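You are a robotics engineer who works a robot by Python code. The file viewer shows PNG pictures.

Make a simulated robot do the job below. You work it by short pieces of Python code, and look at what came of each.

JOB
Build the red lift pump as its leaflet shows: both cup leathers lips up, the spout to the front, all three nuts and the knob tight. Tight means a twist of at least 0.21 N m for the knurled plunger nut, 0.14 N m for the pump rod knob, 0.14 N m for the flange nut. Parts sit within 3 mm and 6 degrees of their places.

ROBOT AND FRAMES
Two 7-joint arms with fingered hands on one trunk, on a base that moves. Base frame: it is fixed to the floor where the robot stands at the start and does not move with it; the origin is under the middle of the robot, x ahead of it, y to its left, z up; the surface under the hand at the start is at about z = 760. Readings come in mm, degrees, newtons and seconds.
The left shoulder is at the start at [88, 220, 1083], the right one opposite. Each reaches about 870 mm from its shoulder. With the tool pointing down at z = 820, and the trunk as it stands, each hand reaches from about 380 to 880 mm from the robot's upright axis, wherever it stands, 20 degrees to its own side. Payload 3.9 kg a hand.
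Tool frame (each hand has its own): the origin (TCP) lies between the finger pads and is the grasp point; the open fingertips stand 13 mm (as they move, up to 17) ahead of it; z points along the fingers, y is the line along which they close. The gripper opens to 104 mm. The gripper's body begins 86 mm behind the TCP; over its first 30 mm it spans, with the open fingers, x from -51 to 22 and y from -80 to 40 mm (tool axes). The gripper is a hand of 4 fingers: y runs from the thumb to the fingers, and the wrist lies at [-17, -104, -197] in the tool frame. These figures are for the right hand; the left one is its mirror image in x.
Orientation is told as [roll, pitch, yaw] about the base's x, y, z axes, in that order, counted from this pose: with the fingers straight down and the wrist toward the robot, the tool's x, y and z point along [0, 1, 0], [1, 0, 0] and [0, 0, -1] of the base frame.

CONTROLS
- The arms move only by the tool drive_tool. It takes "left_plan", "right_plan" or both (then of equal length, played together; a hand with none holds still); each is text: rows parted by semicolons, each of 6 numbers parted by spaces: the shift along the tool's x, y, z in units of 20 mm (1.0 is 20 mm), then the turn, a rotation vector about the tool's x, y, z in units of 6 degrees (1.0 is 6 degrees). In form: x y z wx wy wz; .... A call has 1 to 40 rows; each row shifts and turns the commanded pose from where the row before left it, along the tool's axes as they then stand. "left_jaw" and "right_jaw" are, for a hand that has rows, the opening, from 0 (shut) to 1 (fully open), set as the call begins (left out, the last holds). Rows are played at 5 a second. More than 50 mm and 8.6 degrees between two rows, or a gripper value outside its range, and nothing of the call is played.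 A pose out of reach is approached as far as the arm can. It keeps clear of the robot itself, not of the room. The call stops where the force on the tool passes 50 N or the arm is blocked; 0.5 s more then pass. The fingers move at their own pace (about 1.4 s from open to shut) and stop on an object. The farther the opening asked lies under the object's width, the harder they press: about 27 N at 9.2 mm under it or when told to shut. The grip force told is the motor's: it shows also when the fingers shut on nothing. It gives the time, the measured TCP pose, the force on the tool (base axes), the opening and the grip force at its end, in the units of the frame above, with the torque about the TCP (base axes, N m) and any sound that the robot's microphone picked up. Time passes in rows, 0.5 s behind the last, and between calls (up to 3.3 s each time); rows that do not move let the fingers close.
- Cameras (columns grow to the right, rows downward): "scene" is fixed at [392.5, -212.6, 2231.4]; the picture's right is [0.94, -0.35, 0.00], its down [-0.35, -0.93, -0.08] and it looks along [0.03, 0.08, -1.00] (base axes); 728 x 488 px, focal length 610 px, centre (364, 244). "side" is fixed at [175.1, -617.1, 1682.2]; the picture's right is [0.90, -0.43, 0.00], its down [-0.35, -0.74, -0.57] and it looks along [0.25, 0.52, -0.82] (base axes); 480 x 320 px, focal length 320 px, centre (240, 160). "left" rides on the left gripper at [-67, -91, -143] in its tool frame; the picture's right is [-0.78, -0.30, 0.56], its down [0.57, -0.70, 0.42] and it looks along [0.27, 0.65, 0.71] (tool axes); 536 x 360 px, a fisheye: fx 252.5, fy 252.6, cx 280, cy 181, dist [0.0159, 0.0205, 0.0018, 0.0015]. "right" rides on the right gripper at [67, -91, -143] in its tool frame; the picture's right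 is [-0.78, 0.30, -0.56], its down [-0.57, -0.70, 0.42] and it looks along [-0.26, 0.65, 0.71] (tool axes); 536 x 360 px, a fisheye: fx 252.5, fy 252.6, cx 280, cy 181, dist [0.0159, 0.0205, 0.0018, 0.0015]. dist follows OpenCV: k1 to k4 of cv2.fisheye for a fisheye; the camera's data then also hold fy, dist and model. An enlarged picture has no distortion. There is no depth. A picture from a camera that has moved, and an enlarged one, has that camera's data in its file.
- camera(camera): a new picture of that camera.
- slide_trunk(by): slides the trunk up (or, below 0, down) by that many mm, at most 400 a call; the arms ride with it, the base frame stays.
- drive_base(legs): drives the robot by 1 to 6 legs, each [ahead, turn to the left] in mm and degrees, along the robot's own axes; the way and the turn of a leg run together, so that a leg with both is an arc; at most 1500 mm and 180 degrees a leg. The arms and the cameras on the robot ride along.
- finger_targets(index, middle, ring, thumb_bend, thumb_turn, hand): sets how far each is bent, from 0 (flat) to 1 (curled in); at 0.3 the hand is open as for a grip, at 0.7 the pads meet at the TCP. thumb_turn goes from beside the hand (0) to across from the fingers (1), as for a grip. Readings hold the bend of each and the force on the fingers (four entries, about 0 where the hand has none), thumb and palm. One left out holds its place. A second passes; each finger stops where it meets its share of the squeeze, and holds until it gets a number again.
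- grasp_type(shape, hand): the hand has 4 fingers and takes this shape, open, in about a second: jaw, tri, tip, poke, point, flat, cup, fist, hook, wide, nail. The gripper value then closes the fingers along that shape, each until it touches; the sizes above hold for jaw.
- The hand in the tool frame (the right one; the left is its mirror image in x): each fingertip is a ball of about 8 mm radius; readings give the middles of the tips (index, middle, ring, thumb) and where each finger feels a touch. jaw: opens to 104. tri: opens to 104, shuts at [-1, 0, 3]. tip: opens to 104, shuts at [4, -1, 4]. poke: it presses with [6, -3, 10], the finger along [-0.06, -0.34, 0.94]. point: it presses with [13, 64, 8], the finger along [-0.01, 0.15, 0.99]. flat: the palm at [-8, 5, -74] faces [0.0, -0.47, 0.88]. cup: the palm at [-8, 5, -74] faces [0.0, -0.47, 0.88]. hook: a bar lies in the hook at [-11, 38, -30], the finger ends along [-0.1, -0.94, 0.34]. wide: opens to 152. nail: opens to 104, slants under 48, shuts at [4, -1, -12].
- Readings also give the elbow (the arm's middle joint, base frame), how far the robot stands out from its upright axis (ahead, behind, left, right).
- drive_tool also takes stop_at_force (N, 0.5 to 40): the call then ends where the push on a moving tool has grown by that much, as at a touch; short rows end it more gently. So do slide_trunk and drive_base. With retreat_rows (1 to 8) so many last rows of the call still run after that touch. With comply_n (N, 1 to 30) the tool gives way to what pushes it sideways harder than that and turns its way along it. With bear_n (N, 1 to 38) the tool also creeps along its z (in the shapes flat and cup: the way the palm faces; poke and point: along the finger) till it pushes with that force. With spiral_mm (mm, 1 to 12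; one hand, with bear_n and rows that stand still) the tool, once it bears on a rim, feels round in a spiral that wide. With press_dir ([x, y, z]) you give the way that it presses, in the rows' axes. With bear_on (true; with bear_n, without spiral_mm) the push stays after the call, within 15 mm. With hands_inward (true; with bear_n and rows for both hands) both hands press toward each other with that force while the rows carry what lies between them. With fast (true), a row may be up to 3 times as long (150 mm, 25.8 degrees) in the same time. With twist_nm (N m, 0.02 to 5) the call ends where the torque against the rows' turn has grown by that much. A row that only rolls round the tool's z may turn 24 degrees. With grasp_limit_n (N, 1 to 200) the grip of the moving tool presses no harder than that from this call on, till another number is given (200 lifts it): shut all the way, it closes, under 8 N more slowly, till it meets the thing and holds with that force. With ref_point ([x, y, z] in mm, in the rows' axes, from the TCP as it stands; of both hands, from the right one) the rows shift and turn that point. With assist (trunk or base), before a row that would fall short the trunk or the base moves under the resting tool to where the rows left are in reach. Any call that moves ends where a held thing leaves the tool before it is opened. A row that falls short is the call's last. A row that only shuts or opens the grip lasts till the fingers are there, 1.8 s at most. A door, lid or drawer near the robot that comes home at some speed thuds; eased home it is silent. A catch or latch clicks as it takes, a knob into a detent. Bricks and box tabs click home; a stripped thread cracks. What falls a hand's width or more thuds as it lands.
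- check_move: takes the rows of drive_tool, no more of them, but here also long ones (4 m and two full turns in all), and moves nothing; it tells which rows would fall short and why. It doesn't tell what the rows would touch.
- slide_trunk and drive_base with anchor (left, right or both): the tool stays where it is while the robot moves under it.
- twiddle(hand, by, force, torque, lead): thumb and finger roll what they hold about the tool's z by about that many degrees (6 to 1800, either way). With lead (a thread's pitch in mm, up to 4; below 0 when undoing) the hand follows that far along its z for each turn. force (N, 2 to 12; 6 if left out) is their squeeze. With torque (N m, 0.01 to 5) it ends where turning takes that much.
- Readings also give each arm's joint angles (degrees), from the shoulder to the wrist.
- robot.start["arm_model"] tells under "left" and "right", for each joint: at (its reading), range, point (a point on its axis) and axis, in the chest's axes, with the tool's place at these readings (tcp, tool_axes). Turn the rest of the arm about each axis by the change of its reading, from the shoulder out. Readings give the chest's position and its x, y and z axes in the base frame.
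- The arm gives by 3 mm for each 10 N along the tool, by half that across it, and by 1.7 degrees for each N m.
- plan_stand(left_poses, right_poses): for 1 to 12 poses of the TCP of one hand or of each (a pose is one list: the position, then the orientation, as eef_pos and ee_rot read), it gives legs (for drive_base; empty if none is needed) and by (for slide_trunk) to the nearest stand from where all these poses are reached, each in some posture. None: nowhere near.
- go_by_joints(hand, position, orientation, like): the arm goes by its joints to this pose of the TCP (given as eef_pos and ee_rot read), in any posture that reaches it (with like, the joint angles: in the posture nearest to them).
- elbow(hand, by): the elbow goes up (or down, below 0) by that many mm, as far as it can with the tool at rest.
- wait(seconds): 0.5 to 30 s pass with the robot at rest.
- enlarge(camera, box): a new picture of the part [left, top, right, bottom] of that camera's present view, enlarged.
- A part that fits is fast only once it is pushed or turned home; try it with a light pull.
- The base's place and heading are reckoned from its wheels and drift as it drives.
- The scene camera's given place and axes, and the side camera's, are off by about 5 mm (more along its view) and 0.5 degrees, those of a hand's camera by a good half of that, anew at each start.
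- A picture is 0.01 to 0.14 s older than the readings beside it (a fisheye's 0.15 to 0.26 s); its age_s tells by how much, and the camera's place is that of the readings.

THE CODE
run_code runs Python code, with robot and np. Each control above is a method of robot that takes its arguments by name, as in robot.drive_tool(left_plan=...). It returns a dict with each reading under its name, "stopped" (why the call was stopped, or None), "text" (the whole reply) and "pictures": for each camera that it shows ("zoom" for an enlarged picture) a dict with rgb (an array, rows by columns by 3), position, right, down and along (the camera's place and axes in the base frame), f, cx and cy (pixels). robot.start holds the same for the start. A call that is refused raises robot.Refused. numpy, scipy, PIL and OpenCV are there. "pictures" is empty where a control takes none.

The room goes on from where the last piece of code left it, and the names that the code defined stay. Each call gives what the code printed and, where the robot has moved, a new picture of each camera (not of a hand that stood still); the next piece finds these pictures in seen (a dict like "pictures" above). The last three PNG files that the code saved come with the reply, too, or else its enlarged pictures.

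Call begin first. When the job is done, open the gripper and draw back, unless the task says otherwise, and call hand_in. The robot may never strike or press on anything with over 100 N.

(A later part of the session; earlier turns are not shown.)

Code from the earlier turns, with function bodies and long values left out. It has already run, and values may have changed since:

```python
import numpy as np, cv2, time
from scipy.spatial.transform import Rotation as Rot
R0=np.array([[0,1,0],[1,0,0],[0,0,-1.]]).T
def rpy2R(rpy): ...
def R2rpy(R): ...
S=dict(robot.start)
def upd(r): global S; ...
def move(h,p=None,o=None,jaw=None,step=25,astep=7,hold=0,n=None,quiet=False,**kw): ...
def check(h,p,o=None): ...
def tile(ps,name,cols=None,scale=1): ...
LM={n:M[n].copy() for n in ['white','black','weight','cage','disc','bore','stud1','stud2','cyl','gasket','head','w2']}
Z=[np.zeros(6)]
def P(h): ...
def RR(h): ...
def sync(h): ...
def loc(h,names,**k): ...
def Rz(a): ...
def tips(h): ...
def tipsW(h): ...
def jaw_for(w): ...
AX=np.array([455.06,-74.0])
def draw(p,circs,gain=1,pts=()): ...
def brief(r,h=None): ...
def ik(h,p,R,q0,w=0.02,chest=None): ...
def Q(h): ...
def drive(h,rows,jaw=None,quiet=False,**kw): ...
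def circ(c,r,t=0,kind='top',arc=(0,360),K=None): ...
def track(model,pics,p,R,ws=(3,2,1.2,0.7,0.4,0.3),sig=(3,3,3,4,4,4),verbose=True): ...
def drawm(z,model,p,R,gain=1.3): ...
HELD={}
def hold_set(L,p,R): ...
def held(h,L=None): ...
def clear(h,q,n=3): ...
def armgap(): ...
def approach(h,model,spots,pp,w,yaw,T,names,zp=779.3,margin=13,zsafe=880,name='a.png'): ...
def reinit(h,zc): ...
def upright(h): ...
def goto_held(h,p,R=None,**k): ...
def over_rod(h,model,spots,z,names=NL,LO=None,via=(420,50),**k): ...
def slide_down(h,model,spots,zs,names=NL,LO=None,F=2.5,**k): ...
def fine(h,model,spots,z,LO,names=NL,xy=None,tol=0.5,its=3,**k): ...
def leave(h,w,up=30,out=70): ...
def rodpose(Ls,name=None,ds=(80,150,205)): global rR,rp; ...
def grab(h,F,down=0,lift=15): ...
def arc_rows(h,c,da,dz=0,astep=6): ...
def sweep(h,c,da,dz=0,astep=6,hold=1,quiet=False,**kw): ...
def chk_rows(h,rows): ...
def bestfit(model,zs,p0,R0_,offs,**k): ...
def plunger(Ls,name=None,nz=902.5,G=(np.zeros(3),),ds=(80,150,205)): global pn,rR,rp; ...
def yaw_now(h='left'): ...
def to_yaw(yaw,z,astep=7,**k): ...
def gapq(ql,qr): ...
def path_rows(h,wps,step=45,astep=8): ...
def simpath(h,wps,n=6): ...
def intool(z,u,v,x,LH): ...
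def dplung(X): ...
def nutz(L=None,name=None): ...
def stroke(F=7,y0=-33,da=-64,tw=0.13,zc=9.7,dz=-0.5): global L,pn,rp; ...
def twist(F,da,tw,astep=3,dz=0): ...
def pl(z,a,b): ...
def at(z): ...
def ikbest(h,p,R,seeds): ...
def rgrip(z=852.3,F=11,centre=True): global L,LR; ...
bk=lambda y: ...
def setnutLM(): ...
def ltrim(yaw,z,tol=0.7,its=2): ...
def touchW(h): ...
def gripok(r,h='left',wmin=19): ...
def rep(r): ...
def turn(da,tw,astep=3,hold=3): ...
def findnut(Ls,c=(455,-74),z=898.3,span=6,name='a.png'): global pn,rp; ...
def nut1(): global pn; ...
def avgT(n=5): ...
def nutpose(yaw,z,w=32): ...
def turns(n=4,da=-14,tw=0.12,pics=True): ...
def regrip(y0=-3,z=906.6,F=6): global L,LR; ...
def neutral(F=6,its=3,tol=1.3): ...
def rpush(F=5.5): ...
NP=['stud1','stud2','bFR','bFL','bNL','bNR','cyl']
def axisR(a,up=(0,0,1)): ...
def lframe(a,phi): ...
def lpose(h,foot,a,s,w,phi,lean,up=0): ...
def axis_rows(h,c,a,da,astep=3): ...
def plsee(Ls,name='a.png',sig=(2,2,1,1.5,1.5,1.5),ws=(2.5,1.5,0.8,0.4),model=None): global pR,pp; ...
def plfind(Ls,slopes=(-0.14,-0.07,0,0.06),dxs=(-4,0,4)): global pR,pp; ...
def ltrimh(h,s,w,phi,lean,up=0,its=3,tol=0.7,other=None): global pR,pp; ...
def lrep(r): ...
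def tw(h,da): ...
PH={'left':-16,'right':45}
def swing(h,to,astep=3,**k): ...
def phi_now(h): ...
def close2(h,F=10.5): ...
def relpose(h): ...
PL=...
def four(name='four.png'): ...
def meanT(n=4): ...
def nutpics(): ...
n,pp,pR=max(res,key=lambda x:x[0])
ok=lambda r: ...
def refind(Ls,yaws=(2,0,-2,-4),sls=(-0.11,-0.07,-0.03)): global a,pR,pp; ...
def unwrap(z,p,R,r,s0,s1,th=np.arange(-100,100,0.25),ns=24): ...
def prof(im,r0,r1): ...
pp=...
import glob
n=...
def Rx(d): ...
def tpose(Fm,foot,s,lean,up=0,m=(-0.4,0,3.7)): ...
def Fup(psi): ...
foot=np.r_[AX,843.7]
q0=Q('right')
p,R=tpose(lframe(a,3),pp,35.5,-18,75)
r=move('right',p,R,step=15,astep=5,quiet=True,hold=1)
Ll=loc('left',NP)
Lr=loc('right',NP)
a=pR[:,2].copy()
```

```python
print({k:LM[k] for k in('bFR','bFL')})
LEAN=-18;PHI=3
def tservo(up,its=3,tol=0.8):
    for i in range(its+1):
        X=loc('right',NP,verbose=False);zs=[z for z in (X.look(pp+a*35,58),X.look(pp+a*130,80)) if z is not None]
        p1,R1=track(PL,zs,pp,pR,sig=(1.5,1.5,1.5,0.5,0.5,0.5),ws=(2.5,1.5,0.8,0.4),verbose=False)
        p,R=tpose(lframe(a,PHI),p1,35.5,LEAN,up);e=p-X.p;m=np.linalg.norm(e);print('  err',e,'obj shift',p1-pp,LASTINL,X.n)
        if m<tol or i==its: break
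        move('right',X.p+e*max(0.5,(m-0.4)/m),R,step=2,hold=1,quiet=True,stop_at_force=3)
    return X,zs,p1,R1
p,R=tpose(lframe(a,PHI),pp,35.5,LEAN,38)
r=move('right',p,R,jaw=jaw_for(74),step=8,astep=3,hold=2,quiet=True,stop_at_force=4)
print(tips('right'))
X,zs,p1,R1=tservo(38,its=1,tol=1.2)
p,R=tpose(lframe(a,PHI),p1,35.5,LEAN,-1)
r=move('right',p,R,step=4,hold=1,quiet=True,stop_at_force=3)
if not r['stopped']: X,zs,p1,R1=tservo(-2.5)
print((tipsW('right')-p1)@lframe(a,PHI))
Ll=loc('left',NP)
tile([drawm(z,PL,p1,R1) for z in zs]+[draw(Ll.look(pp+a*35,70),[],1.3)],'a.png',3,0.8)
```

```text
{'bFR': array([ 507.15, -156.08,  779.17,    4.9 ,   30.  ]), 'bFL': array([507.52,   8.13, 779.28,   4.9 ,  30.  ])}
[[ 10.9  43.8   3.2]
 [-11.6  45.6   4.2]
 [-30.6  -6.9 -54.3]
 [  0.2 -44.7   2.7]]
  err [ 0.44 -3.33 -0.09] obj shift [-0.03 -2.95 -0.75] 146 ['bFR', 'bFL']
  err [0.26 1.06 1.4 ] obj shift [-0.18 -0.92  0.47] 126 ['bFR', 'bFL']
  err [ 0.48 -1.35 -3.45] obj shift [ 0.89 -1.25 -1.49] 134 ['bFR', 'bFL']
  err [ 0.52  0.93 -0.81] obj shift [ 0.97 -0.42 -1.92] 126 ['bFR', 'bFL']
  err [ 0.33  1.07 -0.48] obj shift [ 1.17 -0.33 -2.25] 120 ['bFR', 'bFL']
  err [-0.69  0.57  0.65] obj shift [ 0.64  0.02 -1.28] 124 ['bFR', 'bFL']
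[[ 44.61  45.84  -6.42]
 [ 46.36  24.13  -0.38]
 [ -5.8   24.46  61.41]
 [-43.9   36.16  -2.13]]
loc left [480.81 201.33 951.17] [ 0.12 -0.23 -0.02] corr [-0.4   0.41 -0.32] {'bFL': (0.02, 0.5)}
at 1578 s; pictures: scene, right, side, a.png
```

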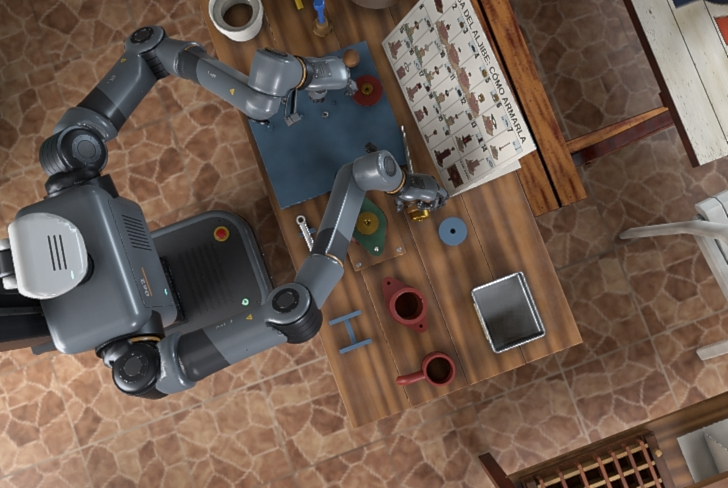

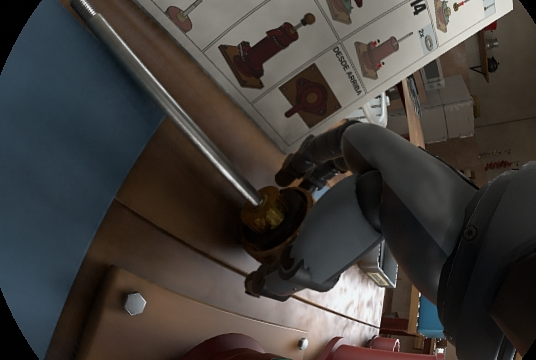

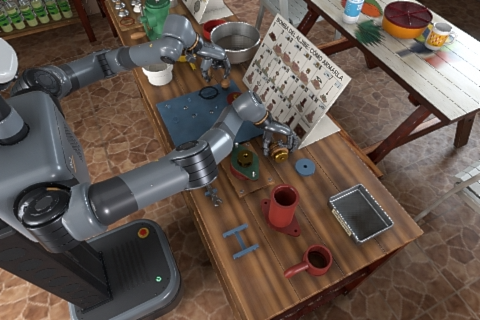

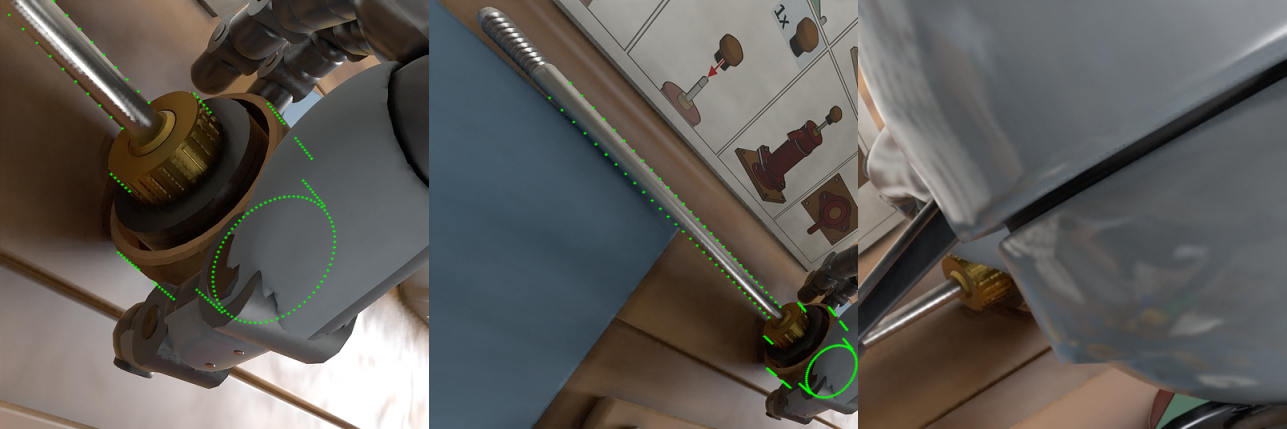

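```python
print([(m['kind'],m.get('c0',m.get('c')),m.get('c1'),m['r']) for m in PL])
PL2=[m for m in PL if m['kind']=='cyl']+[circ((0,0,66.8),16,kind='far'),circ((0,0,66.8),5,kind='near'),circ((0,0,50),30.2,kind='far'),circ((0,0,214.8),5,kind='near')]
X=loc('right',NP);zs=[X.look(pp+a*52,45),X.look(pp+a*190,55)]
res=[]
for ds in(-4,-2,0,2):
    q,Rq=track(PL2,zs,p1+a*ds,R1,sig=(1.5,3,1.5,0.5,0.5,0.5),ws=(2,1.2,0.8,0.4),verbose=False);res.append((LASTINL,q,Rq));print(ds,LASTINL,q)
n,q,Rq=max(res,key=lambda x:x[0])
print((tipsW('right')-q)@lframe(a,PHI))
tile([drawm(dict(z,rgb=(255*(np.asarray(z['rgb'])/255.)**0.6).astype(np.uint8)),PL2,q,Rq) for z in zs],'a.png',2,1.2)
```

```text
[('top', array([0., 0., 0.]), None, 23.2), ('cyl', array([0., 0., 2.]), array([ 0.,  0., 16.]), 24), ('cyl', array([ 0.,  0., 22.]), array([ 0.,  0., 32.]), 30.4), ('cyl', array([ 0.,  0., 39.]), array([ 0.,  0., 48.]), 30.4), ('cyl', array([ 0.,  0., 57.]), array([ 0.,  0., 65.]), 16), ('cyl', array([ 0.,  0., 72.]), array([  0.,   0., 210.]), 5)]
loc right [588.2 -69.6 787.8] [-23.12   3.28 -10.07] corr [-0.66  0.86 -0.07] {'bFR': (0.09, 0.6), 'bFL': (0.08, 0.7)}
-4 133 [ 580.81 -108.14  790.84]
-2 135 [ 580.79 -108.    790.98]
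0 130 [ 580.13 -106.51  792.3 ]
2 120 [ 581.21 -104.82  791.01]
[[ 44.71  48.43  -6.39]
 [ 46.46  26.72  -0.36]
 [ -5.7   27.04  61.43]
 [-43.81  38.74  -2.11]]
at 1578 s; pictures: a.png
```

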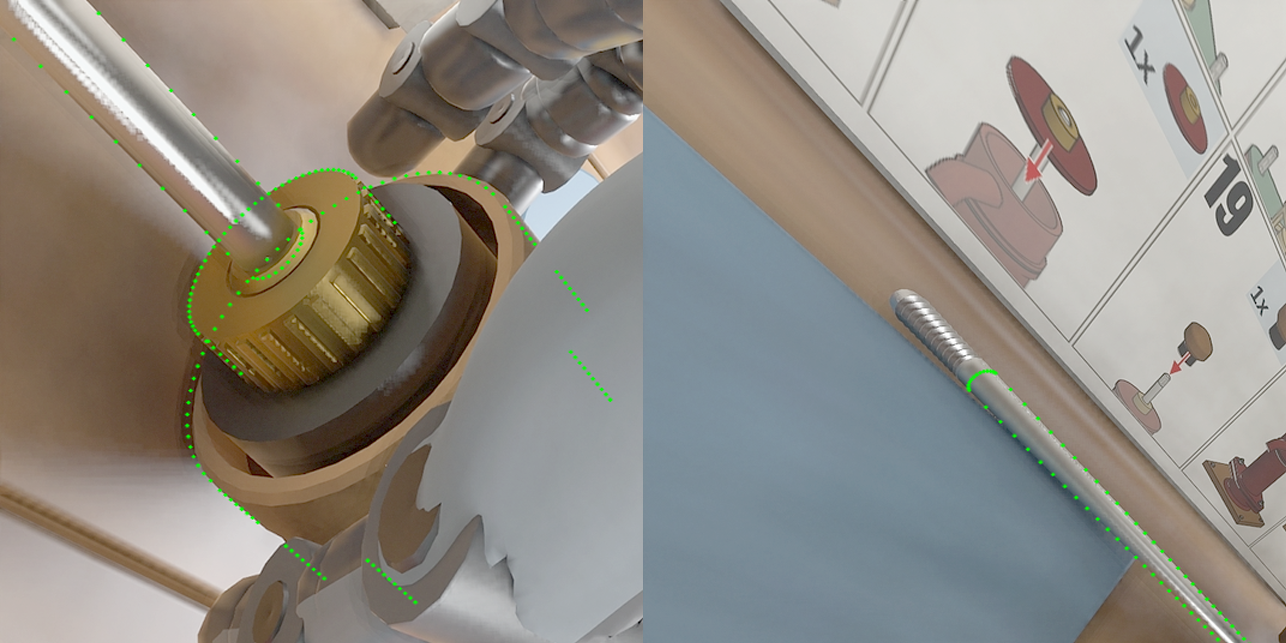

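```python
pp=q.copy();pR=Rq.copy()
r=move('right',P('right')-a*2.8+[0,0,-0.8],step=1.5,hold=1,quiet=True,stop_at_force=3)
r=drive('right',Z*4,jaw=jaw_for(62),grasp_limit_n=200,quiet=True);brief(r,'right')
r=drive('right',Z*4,jaw=jaw_for(54),quiet=True);brief(r,'right');print(tips('right'))
f=r['right_finger forces']
if f[4]>2 and f[0]+f[1]>2 and np.linalg.norm(r['right_contact_force'])<5:
    r=drive('right',Z*4,jaw=jaw_for(49),quiet=True);brief(r,'right');print(tips('right'))
four()
```

```text
R pos [587.1 -72.2 787. ] rot [-23.    3.2 -10. ] F [-0.15 -0.08  0.02] T [-0.03 -0.02  0.02] w 62.1 gf 0.1 t 1580.5
  extra {'stops so far': '1, the hardest at 61 N'}
R pos [587.1 -72.5 786.9] rot [-23.    3.3 -10. ] F [-0.96 -0.21 -0.02] T [-0.03  0.04 -0.02] w 55.0 gf 3.9 t 1582.2
   touch [None, [-11.8, 29.2, 2.4], None, [-2.8, -31.6, 3.3]] ff [0.1, 1.7, 0.1, 0.0, 2.1]
  extra {'stops so far': '1, the hardest at 61 N'}
[[  9.5  34.2   3.6]
 [-10.3  35.6   4.5]
 [-29.9  -5.4 -60.6]
 [  0.2 -36.8   2.6]]
at 1582 s; pictures: scene, right, side, four.png
```

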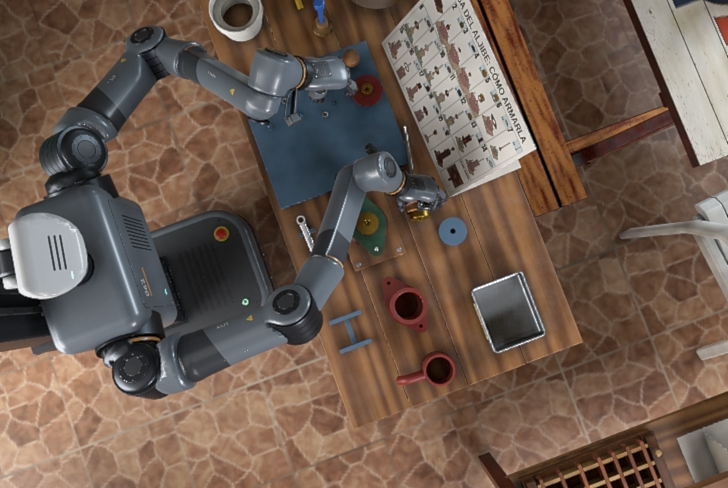

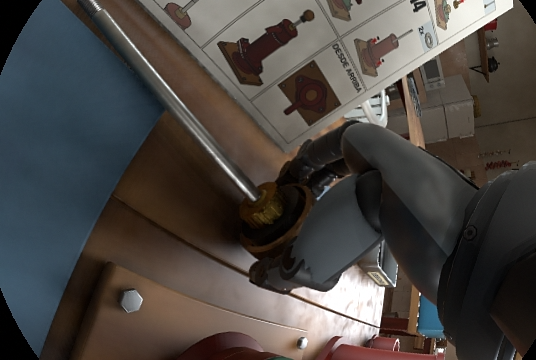

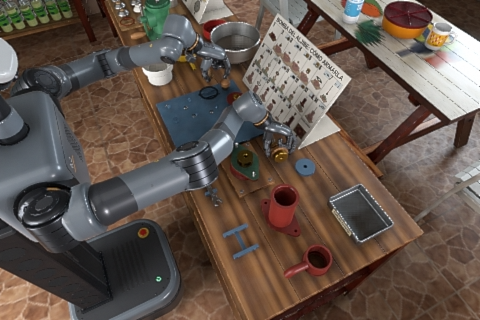

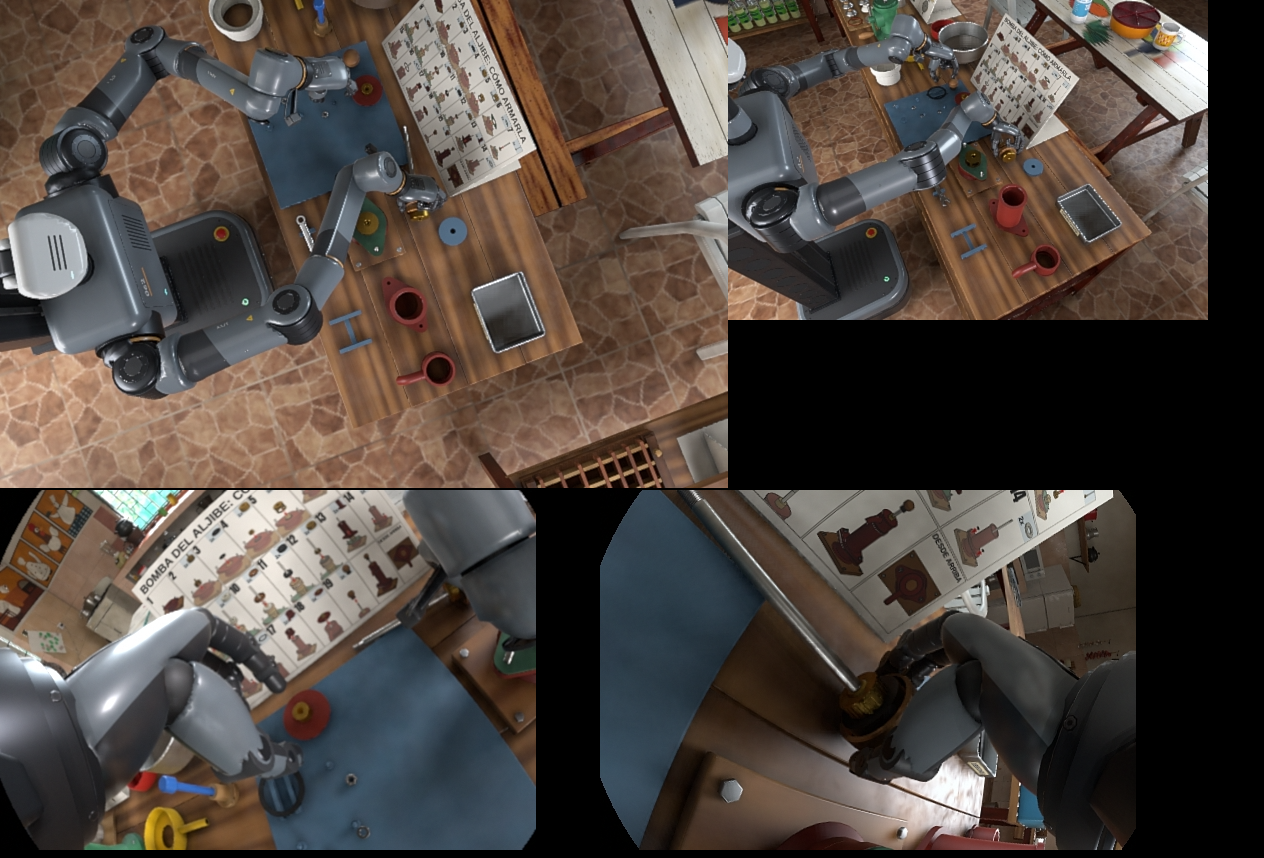

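```python
for w in (49.5,45.5):
    r=drive('right',Z*4,jaw=jaw_for(w),quiet=True);brief(r,'right');print(tips('right')[[0,1,3]].tolist())
    if np.linalg.norm(r['right_contact_force'])>6: break
X=loc('right',NP);zs=[X.look(pp+a*52,45),X.look(pp+a*190,55)]
q,Rq=track(PL2,zs,pp,pR,sig=(1.5,2,1.5,1.5,1.5,1.5),ws=(3,2,1.2,0.8,0.4));print(Rq[:,2])
print((tipsW('right')-q)@lframe(Rq[:,2],PHI));hold_set(X,q,Rq)
br=lambda z,g=0.6:dict(z,rgb=(255*(np.asarray(z['rgb'])/255.)**g).astype(np.uint8))
tile([drawm(br(z),PL2,q,Rq) for z in zs],'a.png',2,1.0)
```

```text
R pos [587.3 -72.6 786.7] rot [-23.    3.3 -10. ] F [-0.6  -0.23  0.09] T [-0.02  0.06  0.01] w 52.4 gf 8.8 t 1584.4
   touch [None, [-10.9, 28.0, 2.2], None, [-3.0, -30.6, 3.4]] ff [0.1, 4.3, 0.0, 0.0, 7.0]
  extra {'stops so far': '1, the hardest at 61 N'}
[[10.1, 33.0, 4.2], [-10.4, 34.0, 3.7], [0.2, -36.8, 2.6]]
R pos [587.5 -72.7 786.8] rot [-23.1   3.3 -10. ] F [-0.76  0.07 -1.97] T [ 0.02 -0.01 -0.01] w 50.6 gf 15.1 t 1585.7
   touch [None, [-10.9, 27.7, 1.8], None, [-2.1, -31.3, 2.5]] ff [0.0, 7.7, 0.0, 0.0, 12.0]
  extra {'stops so far': '1, the hardest at 61 N'}
[[10.1, 33.0, 4.2], [-11.1, 33.8, 4.4], [0.8, -36.2, 2.6]]
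loc right [587.88 -72.07 787.43] [-23.15   3.26 -10.1 ] corr [ 0.23  1.57 -0.24] {'bFR': (0.1, 0.7), 'bFL': (0.06, 0.6)}
  track [ 579.89 -105.55  793.22] rot [ 95.89   2.58 168.75] inl 143/460
[ 0.2   0.97 -0.1 ]
[[ 33.98  44.2   -9.25]
 [ 35.41  23.94  -3.12]
 [ -3.73  25.45  67.97]
 [-34.92  33.71  -4.83]]
at 1586 s; pictures: scene, right, side, a.png
```

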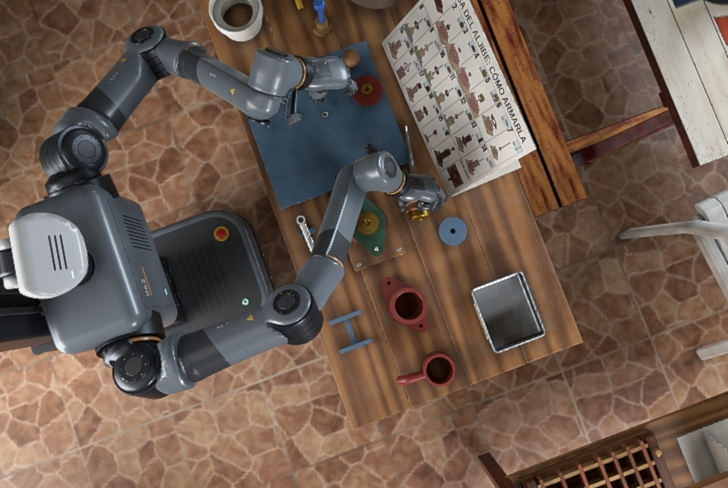

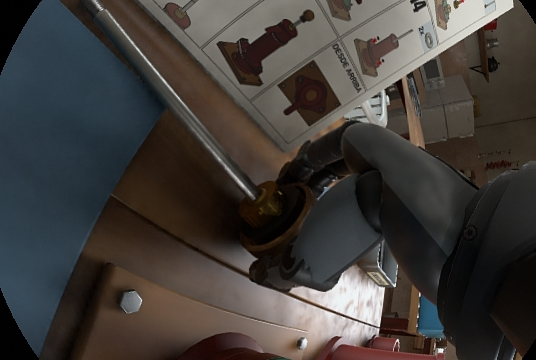

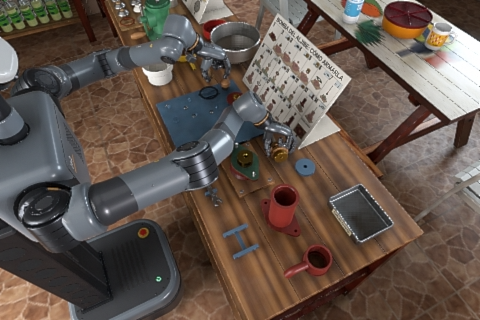

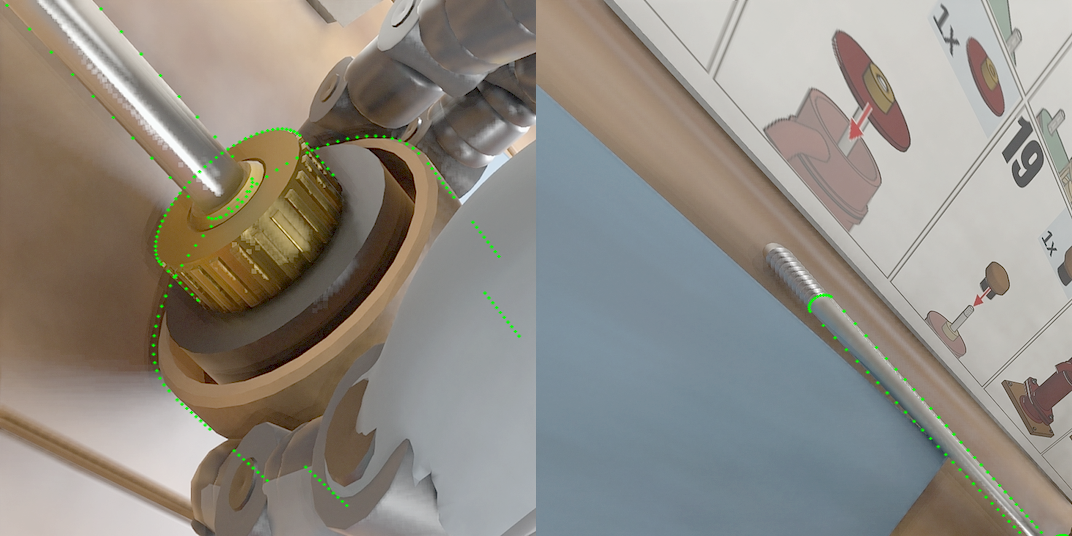

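```python
pp=q.copy();pR=Rq.copy();a=pR[:,2].copy()
def pltrack(ws=(3,2,1.2,0.8,0.4),name='a.png',names=NP,LO=None,sig=(1.5,1.5,1.5,2,2,2)):
    X=loc('right',names,verbose=False);p,R=held('right',X);aa=R[:,2]
    zs=[z for z in [X.look(p+aa*52,45),X.look(p+aa*150,70)] if z is not None]
    if LO is not None: zs+=[z for z in [LO.look(p+aa*30,60),LO.look(p+aa*150,90)] if z is not None]
    old=HELD['right'];q,Rq=track(PL2,zs,p,R,sig=sig,ws=ws,verbose=False);hold_set(X,q,Rq)
    print('  foot',q,'axis',np.round(Rq[:,2],3).tolist(),'in hand',HELD['right'][0],np.round(HELD['right'][1][:,2],3).tolist(),'inl',LASTINL,X.n)
    if name: tile([drawm(br(z),PL2,q,Rq) for z in zs],name,2,1.0)
    return X,q,Rq
print(HELD['right'][0],HELD['right'][1][:,2])
r=drive('right',Z*4,jaw=jaw_for(41.5),quiet=True);brief(r,'right')
pltrack(name=None)
r=move('right',P('right')+[-2,0,15],step=3,hold=3);print(tips('right')[[0,1,3]].tolist())
X,q,Rq=pltrack()
```

```text
[-33.83  -2.32   8.29] [ 0.95  0.03 -0.3 ]
R pos [587.7 -73.8 786.4] rot [-23.    3.3 -10. ] F [-0.25  0.29 -2.45] T [-0.02  0.02 -0.01] w 48.2 gf 20.4 t 1587.5
   touch [None, [-11.2, 27.8, 1.7], None, [-1.4, -30.4, 3.5]] ff [0.0, 11.4, 0.0, 0.0, 17.6]
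  extra {'stops so far': '1, the hardest at 61 N'}
  foot [ 580.78 -106.23  792.26] axis [0.192, 0.977, -0.095] in hand [-34.04  -1.36   8.89] [0.952, 0.023, -0.305] inl 203 ['bFR', 'bFL']
R pos [586.  -71.6 802.8] rot [-23.1   3.3 -10. ] F [-0.05 -0.14 -5.83] T [-0.06  0.04 -0.02] w 48.4 gf 20.4 t 1589.9
   touch [None, [-11.3, 27.9, 2.0], None, [-2.4, -30.3, 3.3]] ff [0.0, 9.6, 0.0, 0.0, 15.5]
  extra {'stops so far': '1, the hardest at 61 N'}
[[10.1, 33.0, 4.2], [-11.1, 33.8, 4.4], [0.8, -36.2, 2.6]]
  foot [ 578.22 -104.24  808.94] axis [0.201, 0.973, -0.112] in hand [-33.31  -2.45   7.68] [0.956, 0.034, -0.292] inl 126 ['bFR', 'bFL']
at 1590 s; pictures: scene, right, side, a.png
```

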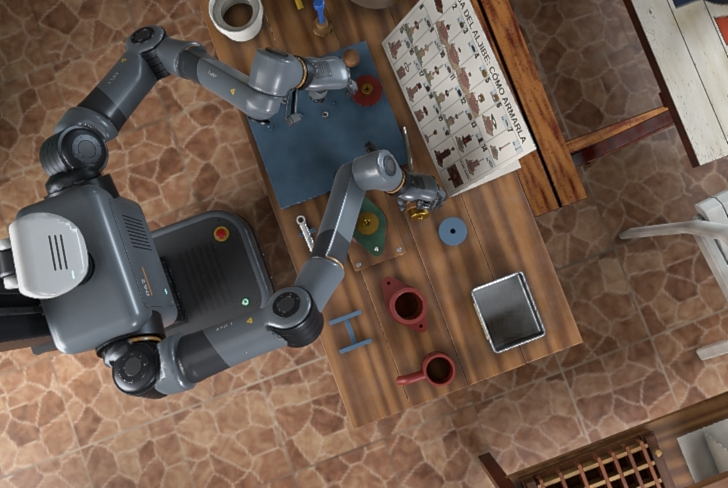

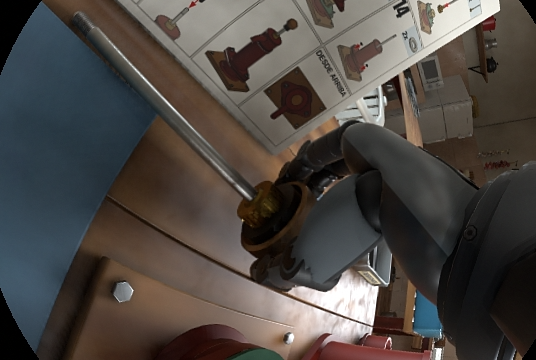

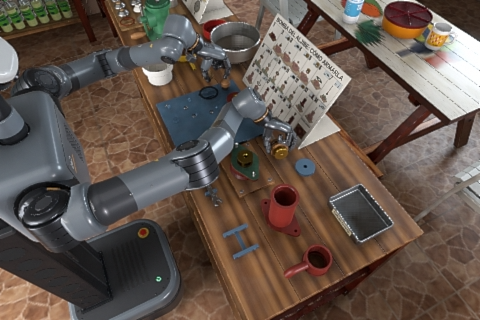

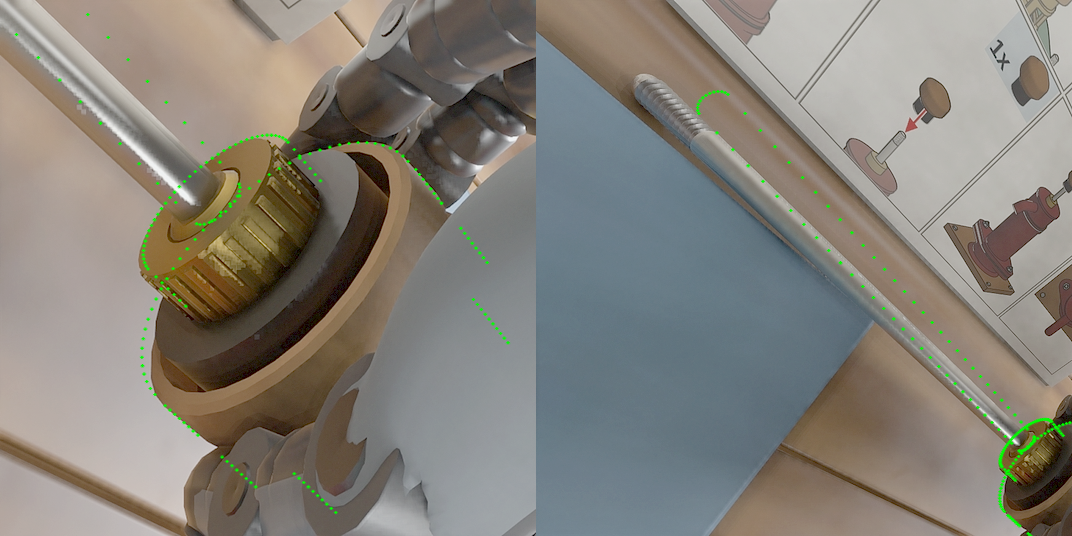

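```python
def pltrack2(name='a.png',names=NP,LO=None,tilts=(0,-3,-6,3),yaws=(0,),sig=(1.5,1.5,1.5,2,2,2),ws=(3,2,1.2,0.8,0.4)):
    X=loc('right',names,verbose=False);p,R=held('right',X);aa=R[:,2]
    zs=[z for z in [X.look(p+aa*52,45),X.look(p+aa*150,80)] if z is not None]
    if LO is not None: zs+=[z for z in [LO.look(p+aa*30,60),LO.look(p+aa*150,90)] if z is not None]
    res=[];piv=p+aa*35
    for t in tilts:
      for y in yaws:
        D=Rot.from_rotvec(np.radians(X.R[:,1]*t+X.R[:,2]*y)).as_matrix()
        q,Rq=track(PL2,zs,piv+D@(p-piv),D@R,sig=sig,ws=ws,verbose=False);res.append((LASTINL,q,Rq))
    n,q,Rq=max(res,key=lambda x:x[0]);hold_set(X,q,Rq)
    print('  foot',q,'axis',np.round(Rq[:,2],3).tolist(),'tip',q+Rq[:,2]*234.8,'in hand',HELD['right'][0],np.round(HELD['right'][1][:,2],3).tolist(),'inl',[x[0] for x in res],X.n)
    if name: tile([drawm(br(z),PL2,q,Rq) for z in zs],name,2,1.0)
    return X,q,Rq
X,q,Rq=pltrack2(tilts=(0,-3,-6,-9,3),yaws=(0,-2))
```

```text
foot [ 580.16 -105.66  809.57] axis [0.175, 0.969, -0.171] tip [621.3  121.97 769.32] in hand [-34.59  -0.35   7.41] [0.973, 0.013, -0.232] inl [139, 184, 199, 189, 180, 150, 159, 142, 132, 144] ['bFR', 'bFL']
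at 1590 s; pictures: a.png
```

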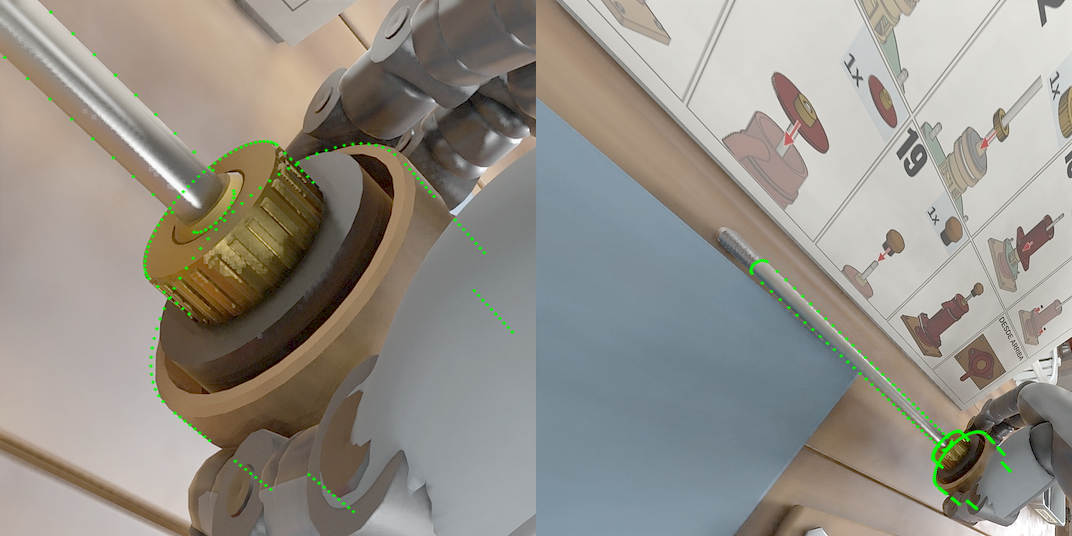

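```python
for i in range(3):
    p,R=held('right');c=p+R[:,2]*35;u=lframe(R[:,2],0)[:,0]
    r=drive('right',axis_rows('right',c,u,8,2)+Z*2,quiet=True);brief(r,'right')
    X,q,Rq=pltrack2(tilts=(0,-3,-6,-8),yaws=(0,))
    if HELD['right'][1][2,2]>0.02: break
```

```text
R pos [586.5 -71.7 801.1] rot [-15.2   3.   -9.6] F [-0.14 -0.07 -5.96] T [-0.08  0.   -0.02] w 48.2 gf 19.8 t 1591.8
   touch [None, [-10.8, 28.5, 2.0], None, [-3.1, -30.7, 1.3]] ff [0.0, 9.1, 0.0, 0.0, 15.5]
  extra {'stops so far': '1, the hardest at 61 N'}
  foot [ 580.07 -105.18  810.62] axis [0.168, 0.97, -0.173] tip [619.57 122.68 769.97] in hand [-34.38  -0.95   1.35] [0.996, 0.012, -0.093] inl [141, 150, 181, 183] ['bFR', 'bFL']
R pos [586.7 -71.8 803.3] rot [-7.2  3.1 -9.2] F [ 0.2  -0.13 -6.09] T [-0.08  0.    0.  ] w 48.1 gf 19.6 t 1593.7
   touch [None, [-10.7, 27.0, 2.7], None, [-3.3, -29.7, 1.7]] ff [0.1, 8.9, 0.0, 0.1, 15.2]
  extra {'stops so far': '1, the hardest at 61 N'}
  foot [ 579.83 -104.43  810.41] axis [0.153, 0.976, -0.155] tip [615.78 124.74 774.05] in hand [-33.67  -1.01  -3.44] [1.0, 0.003, 0.028] inl [124, 129, 176, 174] ['bFR', 'bFL']
at 1594 s; pictures: scene, right, side, a.png
```

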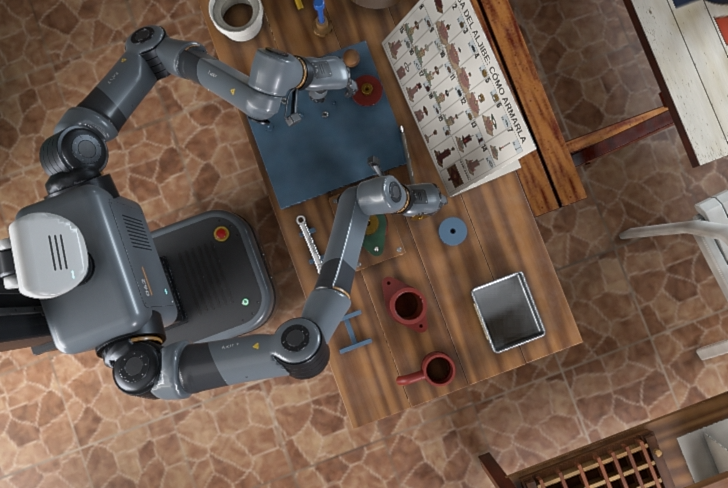

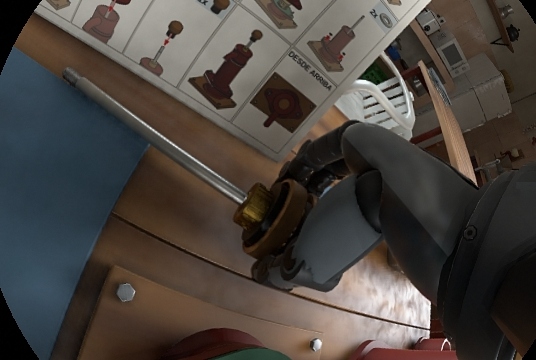

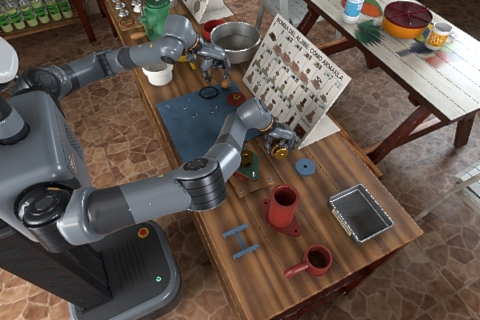

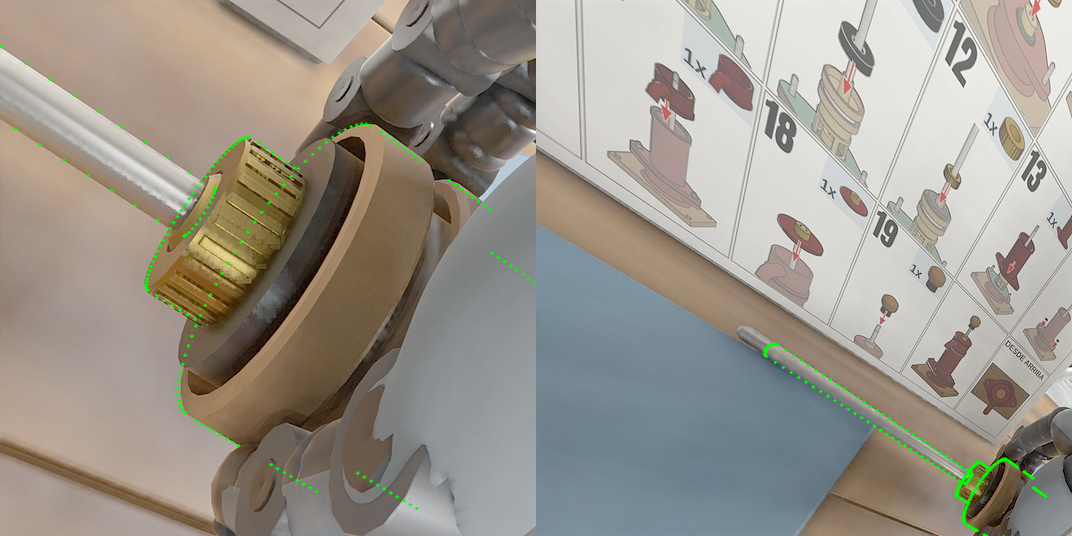

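```python
p,R=held('right');c=p+R[:,2]*35;print(c)
r=move('right',P('right')+[0,0,-(c[2]-790.0)],step=2,hold=2,stop_at_force=7.5)
r=drive('right',Z*5,jaw=jaw_for(72),quiet=True);brief(r,'right')
pp=p+[0,0,-(c[2]-789)];a=np.r_[R[:2,2],-0.09];a/=np.linalg.norm(a);pR=axisR(a);pp=np.r_[c[:2],789]-a*35
p,R=tpose(lframe(a,PHI),pp,35.5,LEAN,6)
r=move('right',p,R,step=3,astep=2,hold=1,quiet=True,stop_at_force=3)
X=loc('right',NP);zs=[X.look(pp+a*52,45),X.look(pp+a*150,80)];res=[]
for ds in(-2,0,2):
  for yw in(-2,0,2):
    q,Rq=track(PL2,zs,pp+a*ds,Rz(yw)@pR,sig=(2,3,1,1.5,1.5,1.5),ws=(3,2,1.2,0.8,0.4),verbose=False);res.append((LASTINL,q,Rq))
n,pp,pR=max(res,key=lambda x:x[0]);a=pR[:,2].copy();print([x[0] for x in res],pp,a)
print((tipsW('right')-pp)@lframe(a,PHI))
print({k:v for k,v in S.items() if k.startswith('right') and ('bend' in k or 'bent' in k)})
tile([drawm(br(z),PL2,pp,pR) for z in zs],'a.png',2,1.0)
```

```text
[585.19 -70.27 804.99]
R pos [584.5 -73.9 788.2] rot [-7.   3.1 -9.2] F [ 0.49  0.34 -5.21] T [-0.02  0.   -0.01] w 48.5 gf 20.3 t 1596.4
   touch [None, [-11.6, 27.5, 2.5], None, [-1.8, -31.4, 2.1]] ff [0.0, 9.6, 0.0, 0.1, 15.5]
  extra {'stops so far': '1, the hardest at 61 N'}
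R pos [584.  -73.5 788.7] rot [-7.   3.1 -9.2] F [ 0.18  0.22 -1.52] T [0.02 0.   0.02] w 75.4 gf 0.0 t 1598.4
  extra {'stops so far': '1, the hardest at 61 N'}
loc right [586.72 -66.54 797.04] [-23.4    2.83  -9.31] corr [0.15 1.11 0.13] {'bFR': (0.09, 0.6), 'bFL': (0.08, 0.7)}
[164, 142, 137, 158, 130, 145, 175, 145, 139] [ 580.59 -105.75  791.58] [ 0.18  0.98 -0.08]
[[ 42.17  49.5    1.47]
 [ 42.57  28.88   8.84]
 [ -8.72  28.04  69.21]
 [-46.66  36.98   6.06]]
{'right_bend': [0.42, 0.42, 0.95, 0.41, 0.99]}
at 1602 s; pictures: scene, right, side, a.png
```

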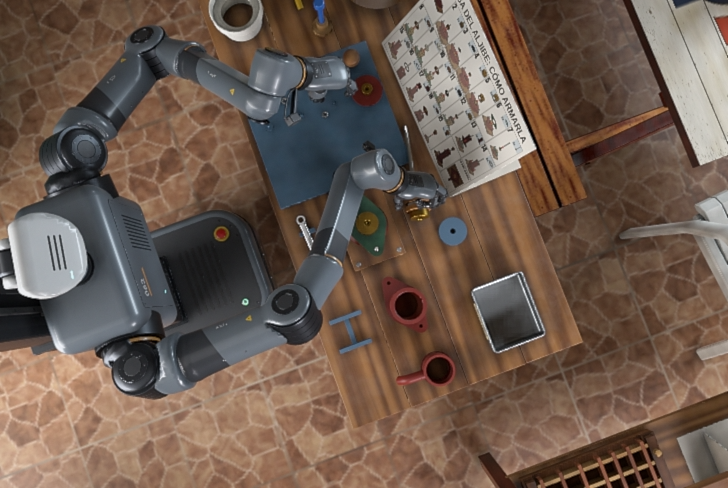

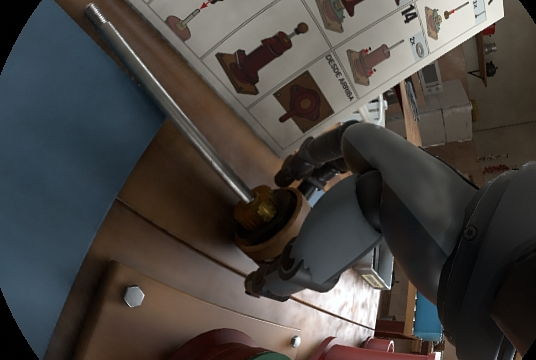

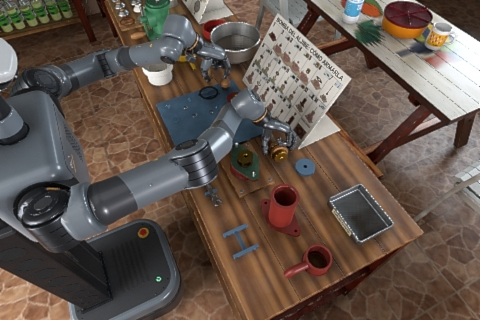

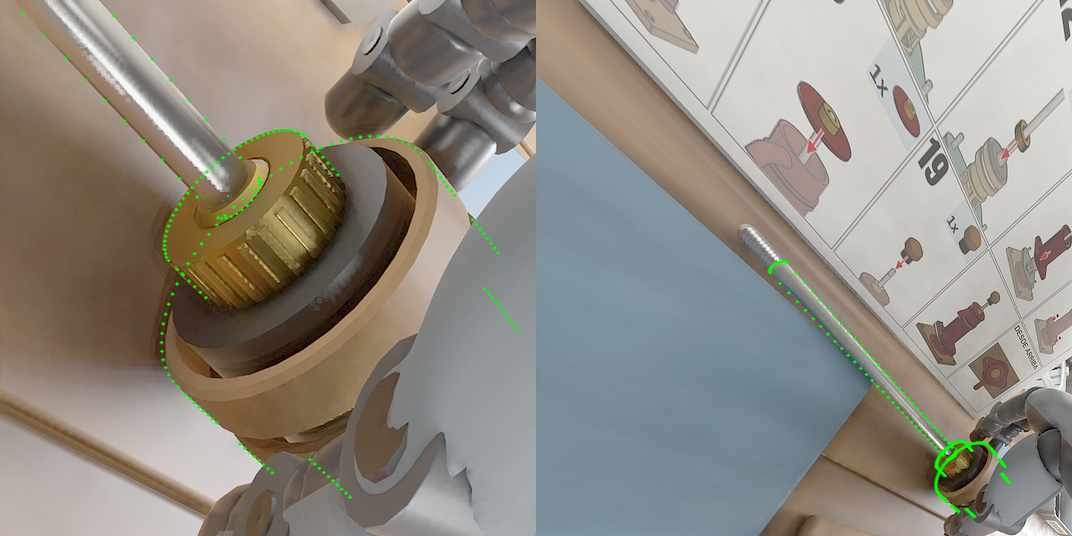

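```python
p,R=tpose(lframe(a,PHI),pp,35.5,LEAN,0.8)
r=move('right',p,R,step=2,astep=2,hold=1,quiet=True,stop_at_force=3)
X=loc('right',NP);zs=[X.look(pp+a*52,45),X.look(pp+a*150,80)]
q,Rq=track(PL2,zs,pp,pR,sig=(1.5,1.5,1,1,1,1),ws=(2,1.2,0.8,0.4));print((tipsW('right')-q)@lframe(Rq[:,2],PHI))
p,R=tpose(lframe(a,PHI),q,35.5,LEAN,0.8);print(p-X.p)
if np.linalg.norm(p-X.p)>1.2: r=move('right',p,R,step=2,astep=2,hold=1,quiet=True,stop_at_force=3)
for w in (60,52,45,37):
    r=drive('right',Z*4,jaw=jaw_for(w),quiet=True);brief(r,'right')
    if np.linalg.norm(r['right_contact_force'])>7: break
X=loc('right',NP);hold_set(X,q,Rq)
X,q,Rq=pltrack2(tilts=(0,),yaws=(0,-2,2));print((tipsW('right')-q)@lframe(Rq[:,2],PHI),S['right_bend'])
```

```text
loc right [587.64 -68.78 793.18] [-22.9    2.88 -10.78] corr [-0.68  0.29  0.69] {'bFR': (0.09, 0.6), 'bFL': (0.09, 0.8)}
  track [ 580.98 -106.23  790.83] rot [ 94.49  -3.54 169.33] inl 161/464
[[ 43.55  46.94  -2.05]
 [ 43.38  26.28   5.25]
 [ -7.73  26.68  65.78]
 [-45.59  36.94   2.79]]
[ 0.38 -0.87 -1.31]
R pos [588.2 -70.7 791.2] rot [-22.8   2.8 -10.7] F [-0.16  0.15  0.04] T [0.01 0.02 0.02] w 62.0 gf 0.1 t 1606.5
  extra {'stops so far': '1, the hardest at 61 N'}
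R pos [588.5 -70.6 790. ] rot [-22.8   3.  -10.7] F [-0.36 -0.08  0.05] T [-0.02  0.05  0.  ] w 54.7 gf 7.3 t 1608.9
   touch [None, [-11.1, 28.7, 4.8], None, [-3.1, -30.5, 2.6]] ff [0.0, 3.9, 0.1, 0.1, 5.7]
  extra {'stops so far': '1, the hardest at 61 N'}
R pos [588.4 -70.4 790. ] rot [-22.8   3.  -10.7] F [-0.48 -0.49 -0.03] T [-0.07 -0.05 -0.01] w 51.1 gf 17.7 t 1610.7
   touch [None, [-11.2, 27.9, 4.1], None, [-2.2, -31.0, 3.4]] ff [0.0, 10.0, 0.1, 0.1, 13.7]
  extra {'stops so far': '1, the hardest at 61 N'}
R pos [588.1 -70.4 790. ] rot [-22.8   3.  -10.7] F [ 0.28 -0.56 -0.3 ] T [-0.04 -0.01  0.06] w 48.6 gf 27.0 t 1611.6
   touch [None, [-11.7, 29.5, 4.5], None, [-1.8, -31.3, 3.5]] ff [0.1, 14.6, 0.0, 0.1, 19.9]
  extra {'stops so far': '1, the hardest at 61 N'}
loc right [588.52 -69.56 791.16] [-22.99   2.91 -10.76] corr [-0.63  0.5   0.33] {'bFR': (0.08, 0.6), 'bFL': (0.08, 0.8)}
  foot [ 580.68 -103.86  793.84] axis [0.196, 0.975, -0.108] tip [626.76 124.98 768.54] in hand [-33.41  -1.43  11.37] [0.957, 0.016, -0.29] inl [139, 160, 145] ['bFR', 'bFL']
[[ 35.22  44.11  -5.27]
 [ 34.42  24.85   0.55]
 [ -4.3   25.62  70.96]
 [-34.93  33.61  -1.5 ]] [0.49, 0.5, 1.0, 0.56, 1.0]
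at 1612 s; pictures: scene, right, side, a.png
```

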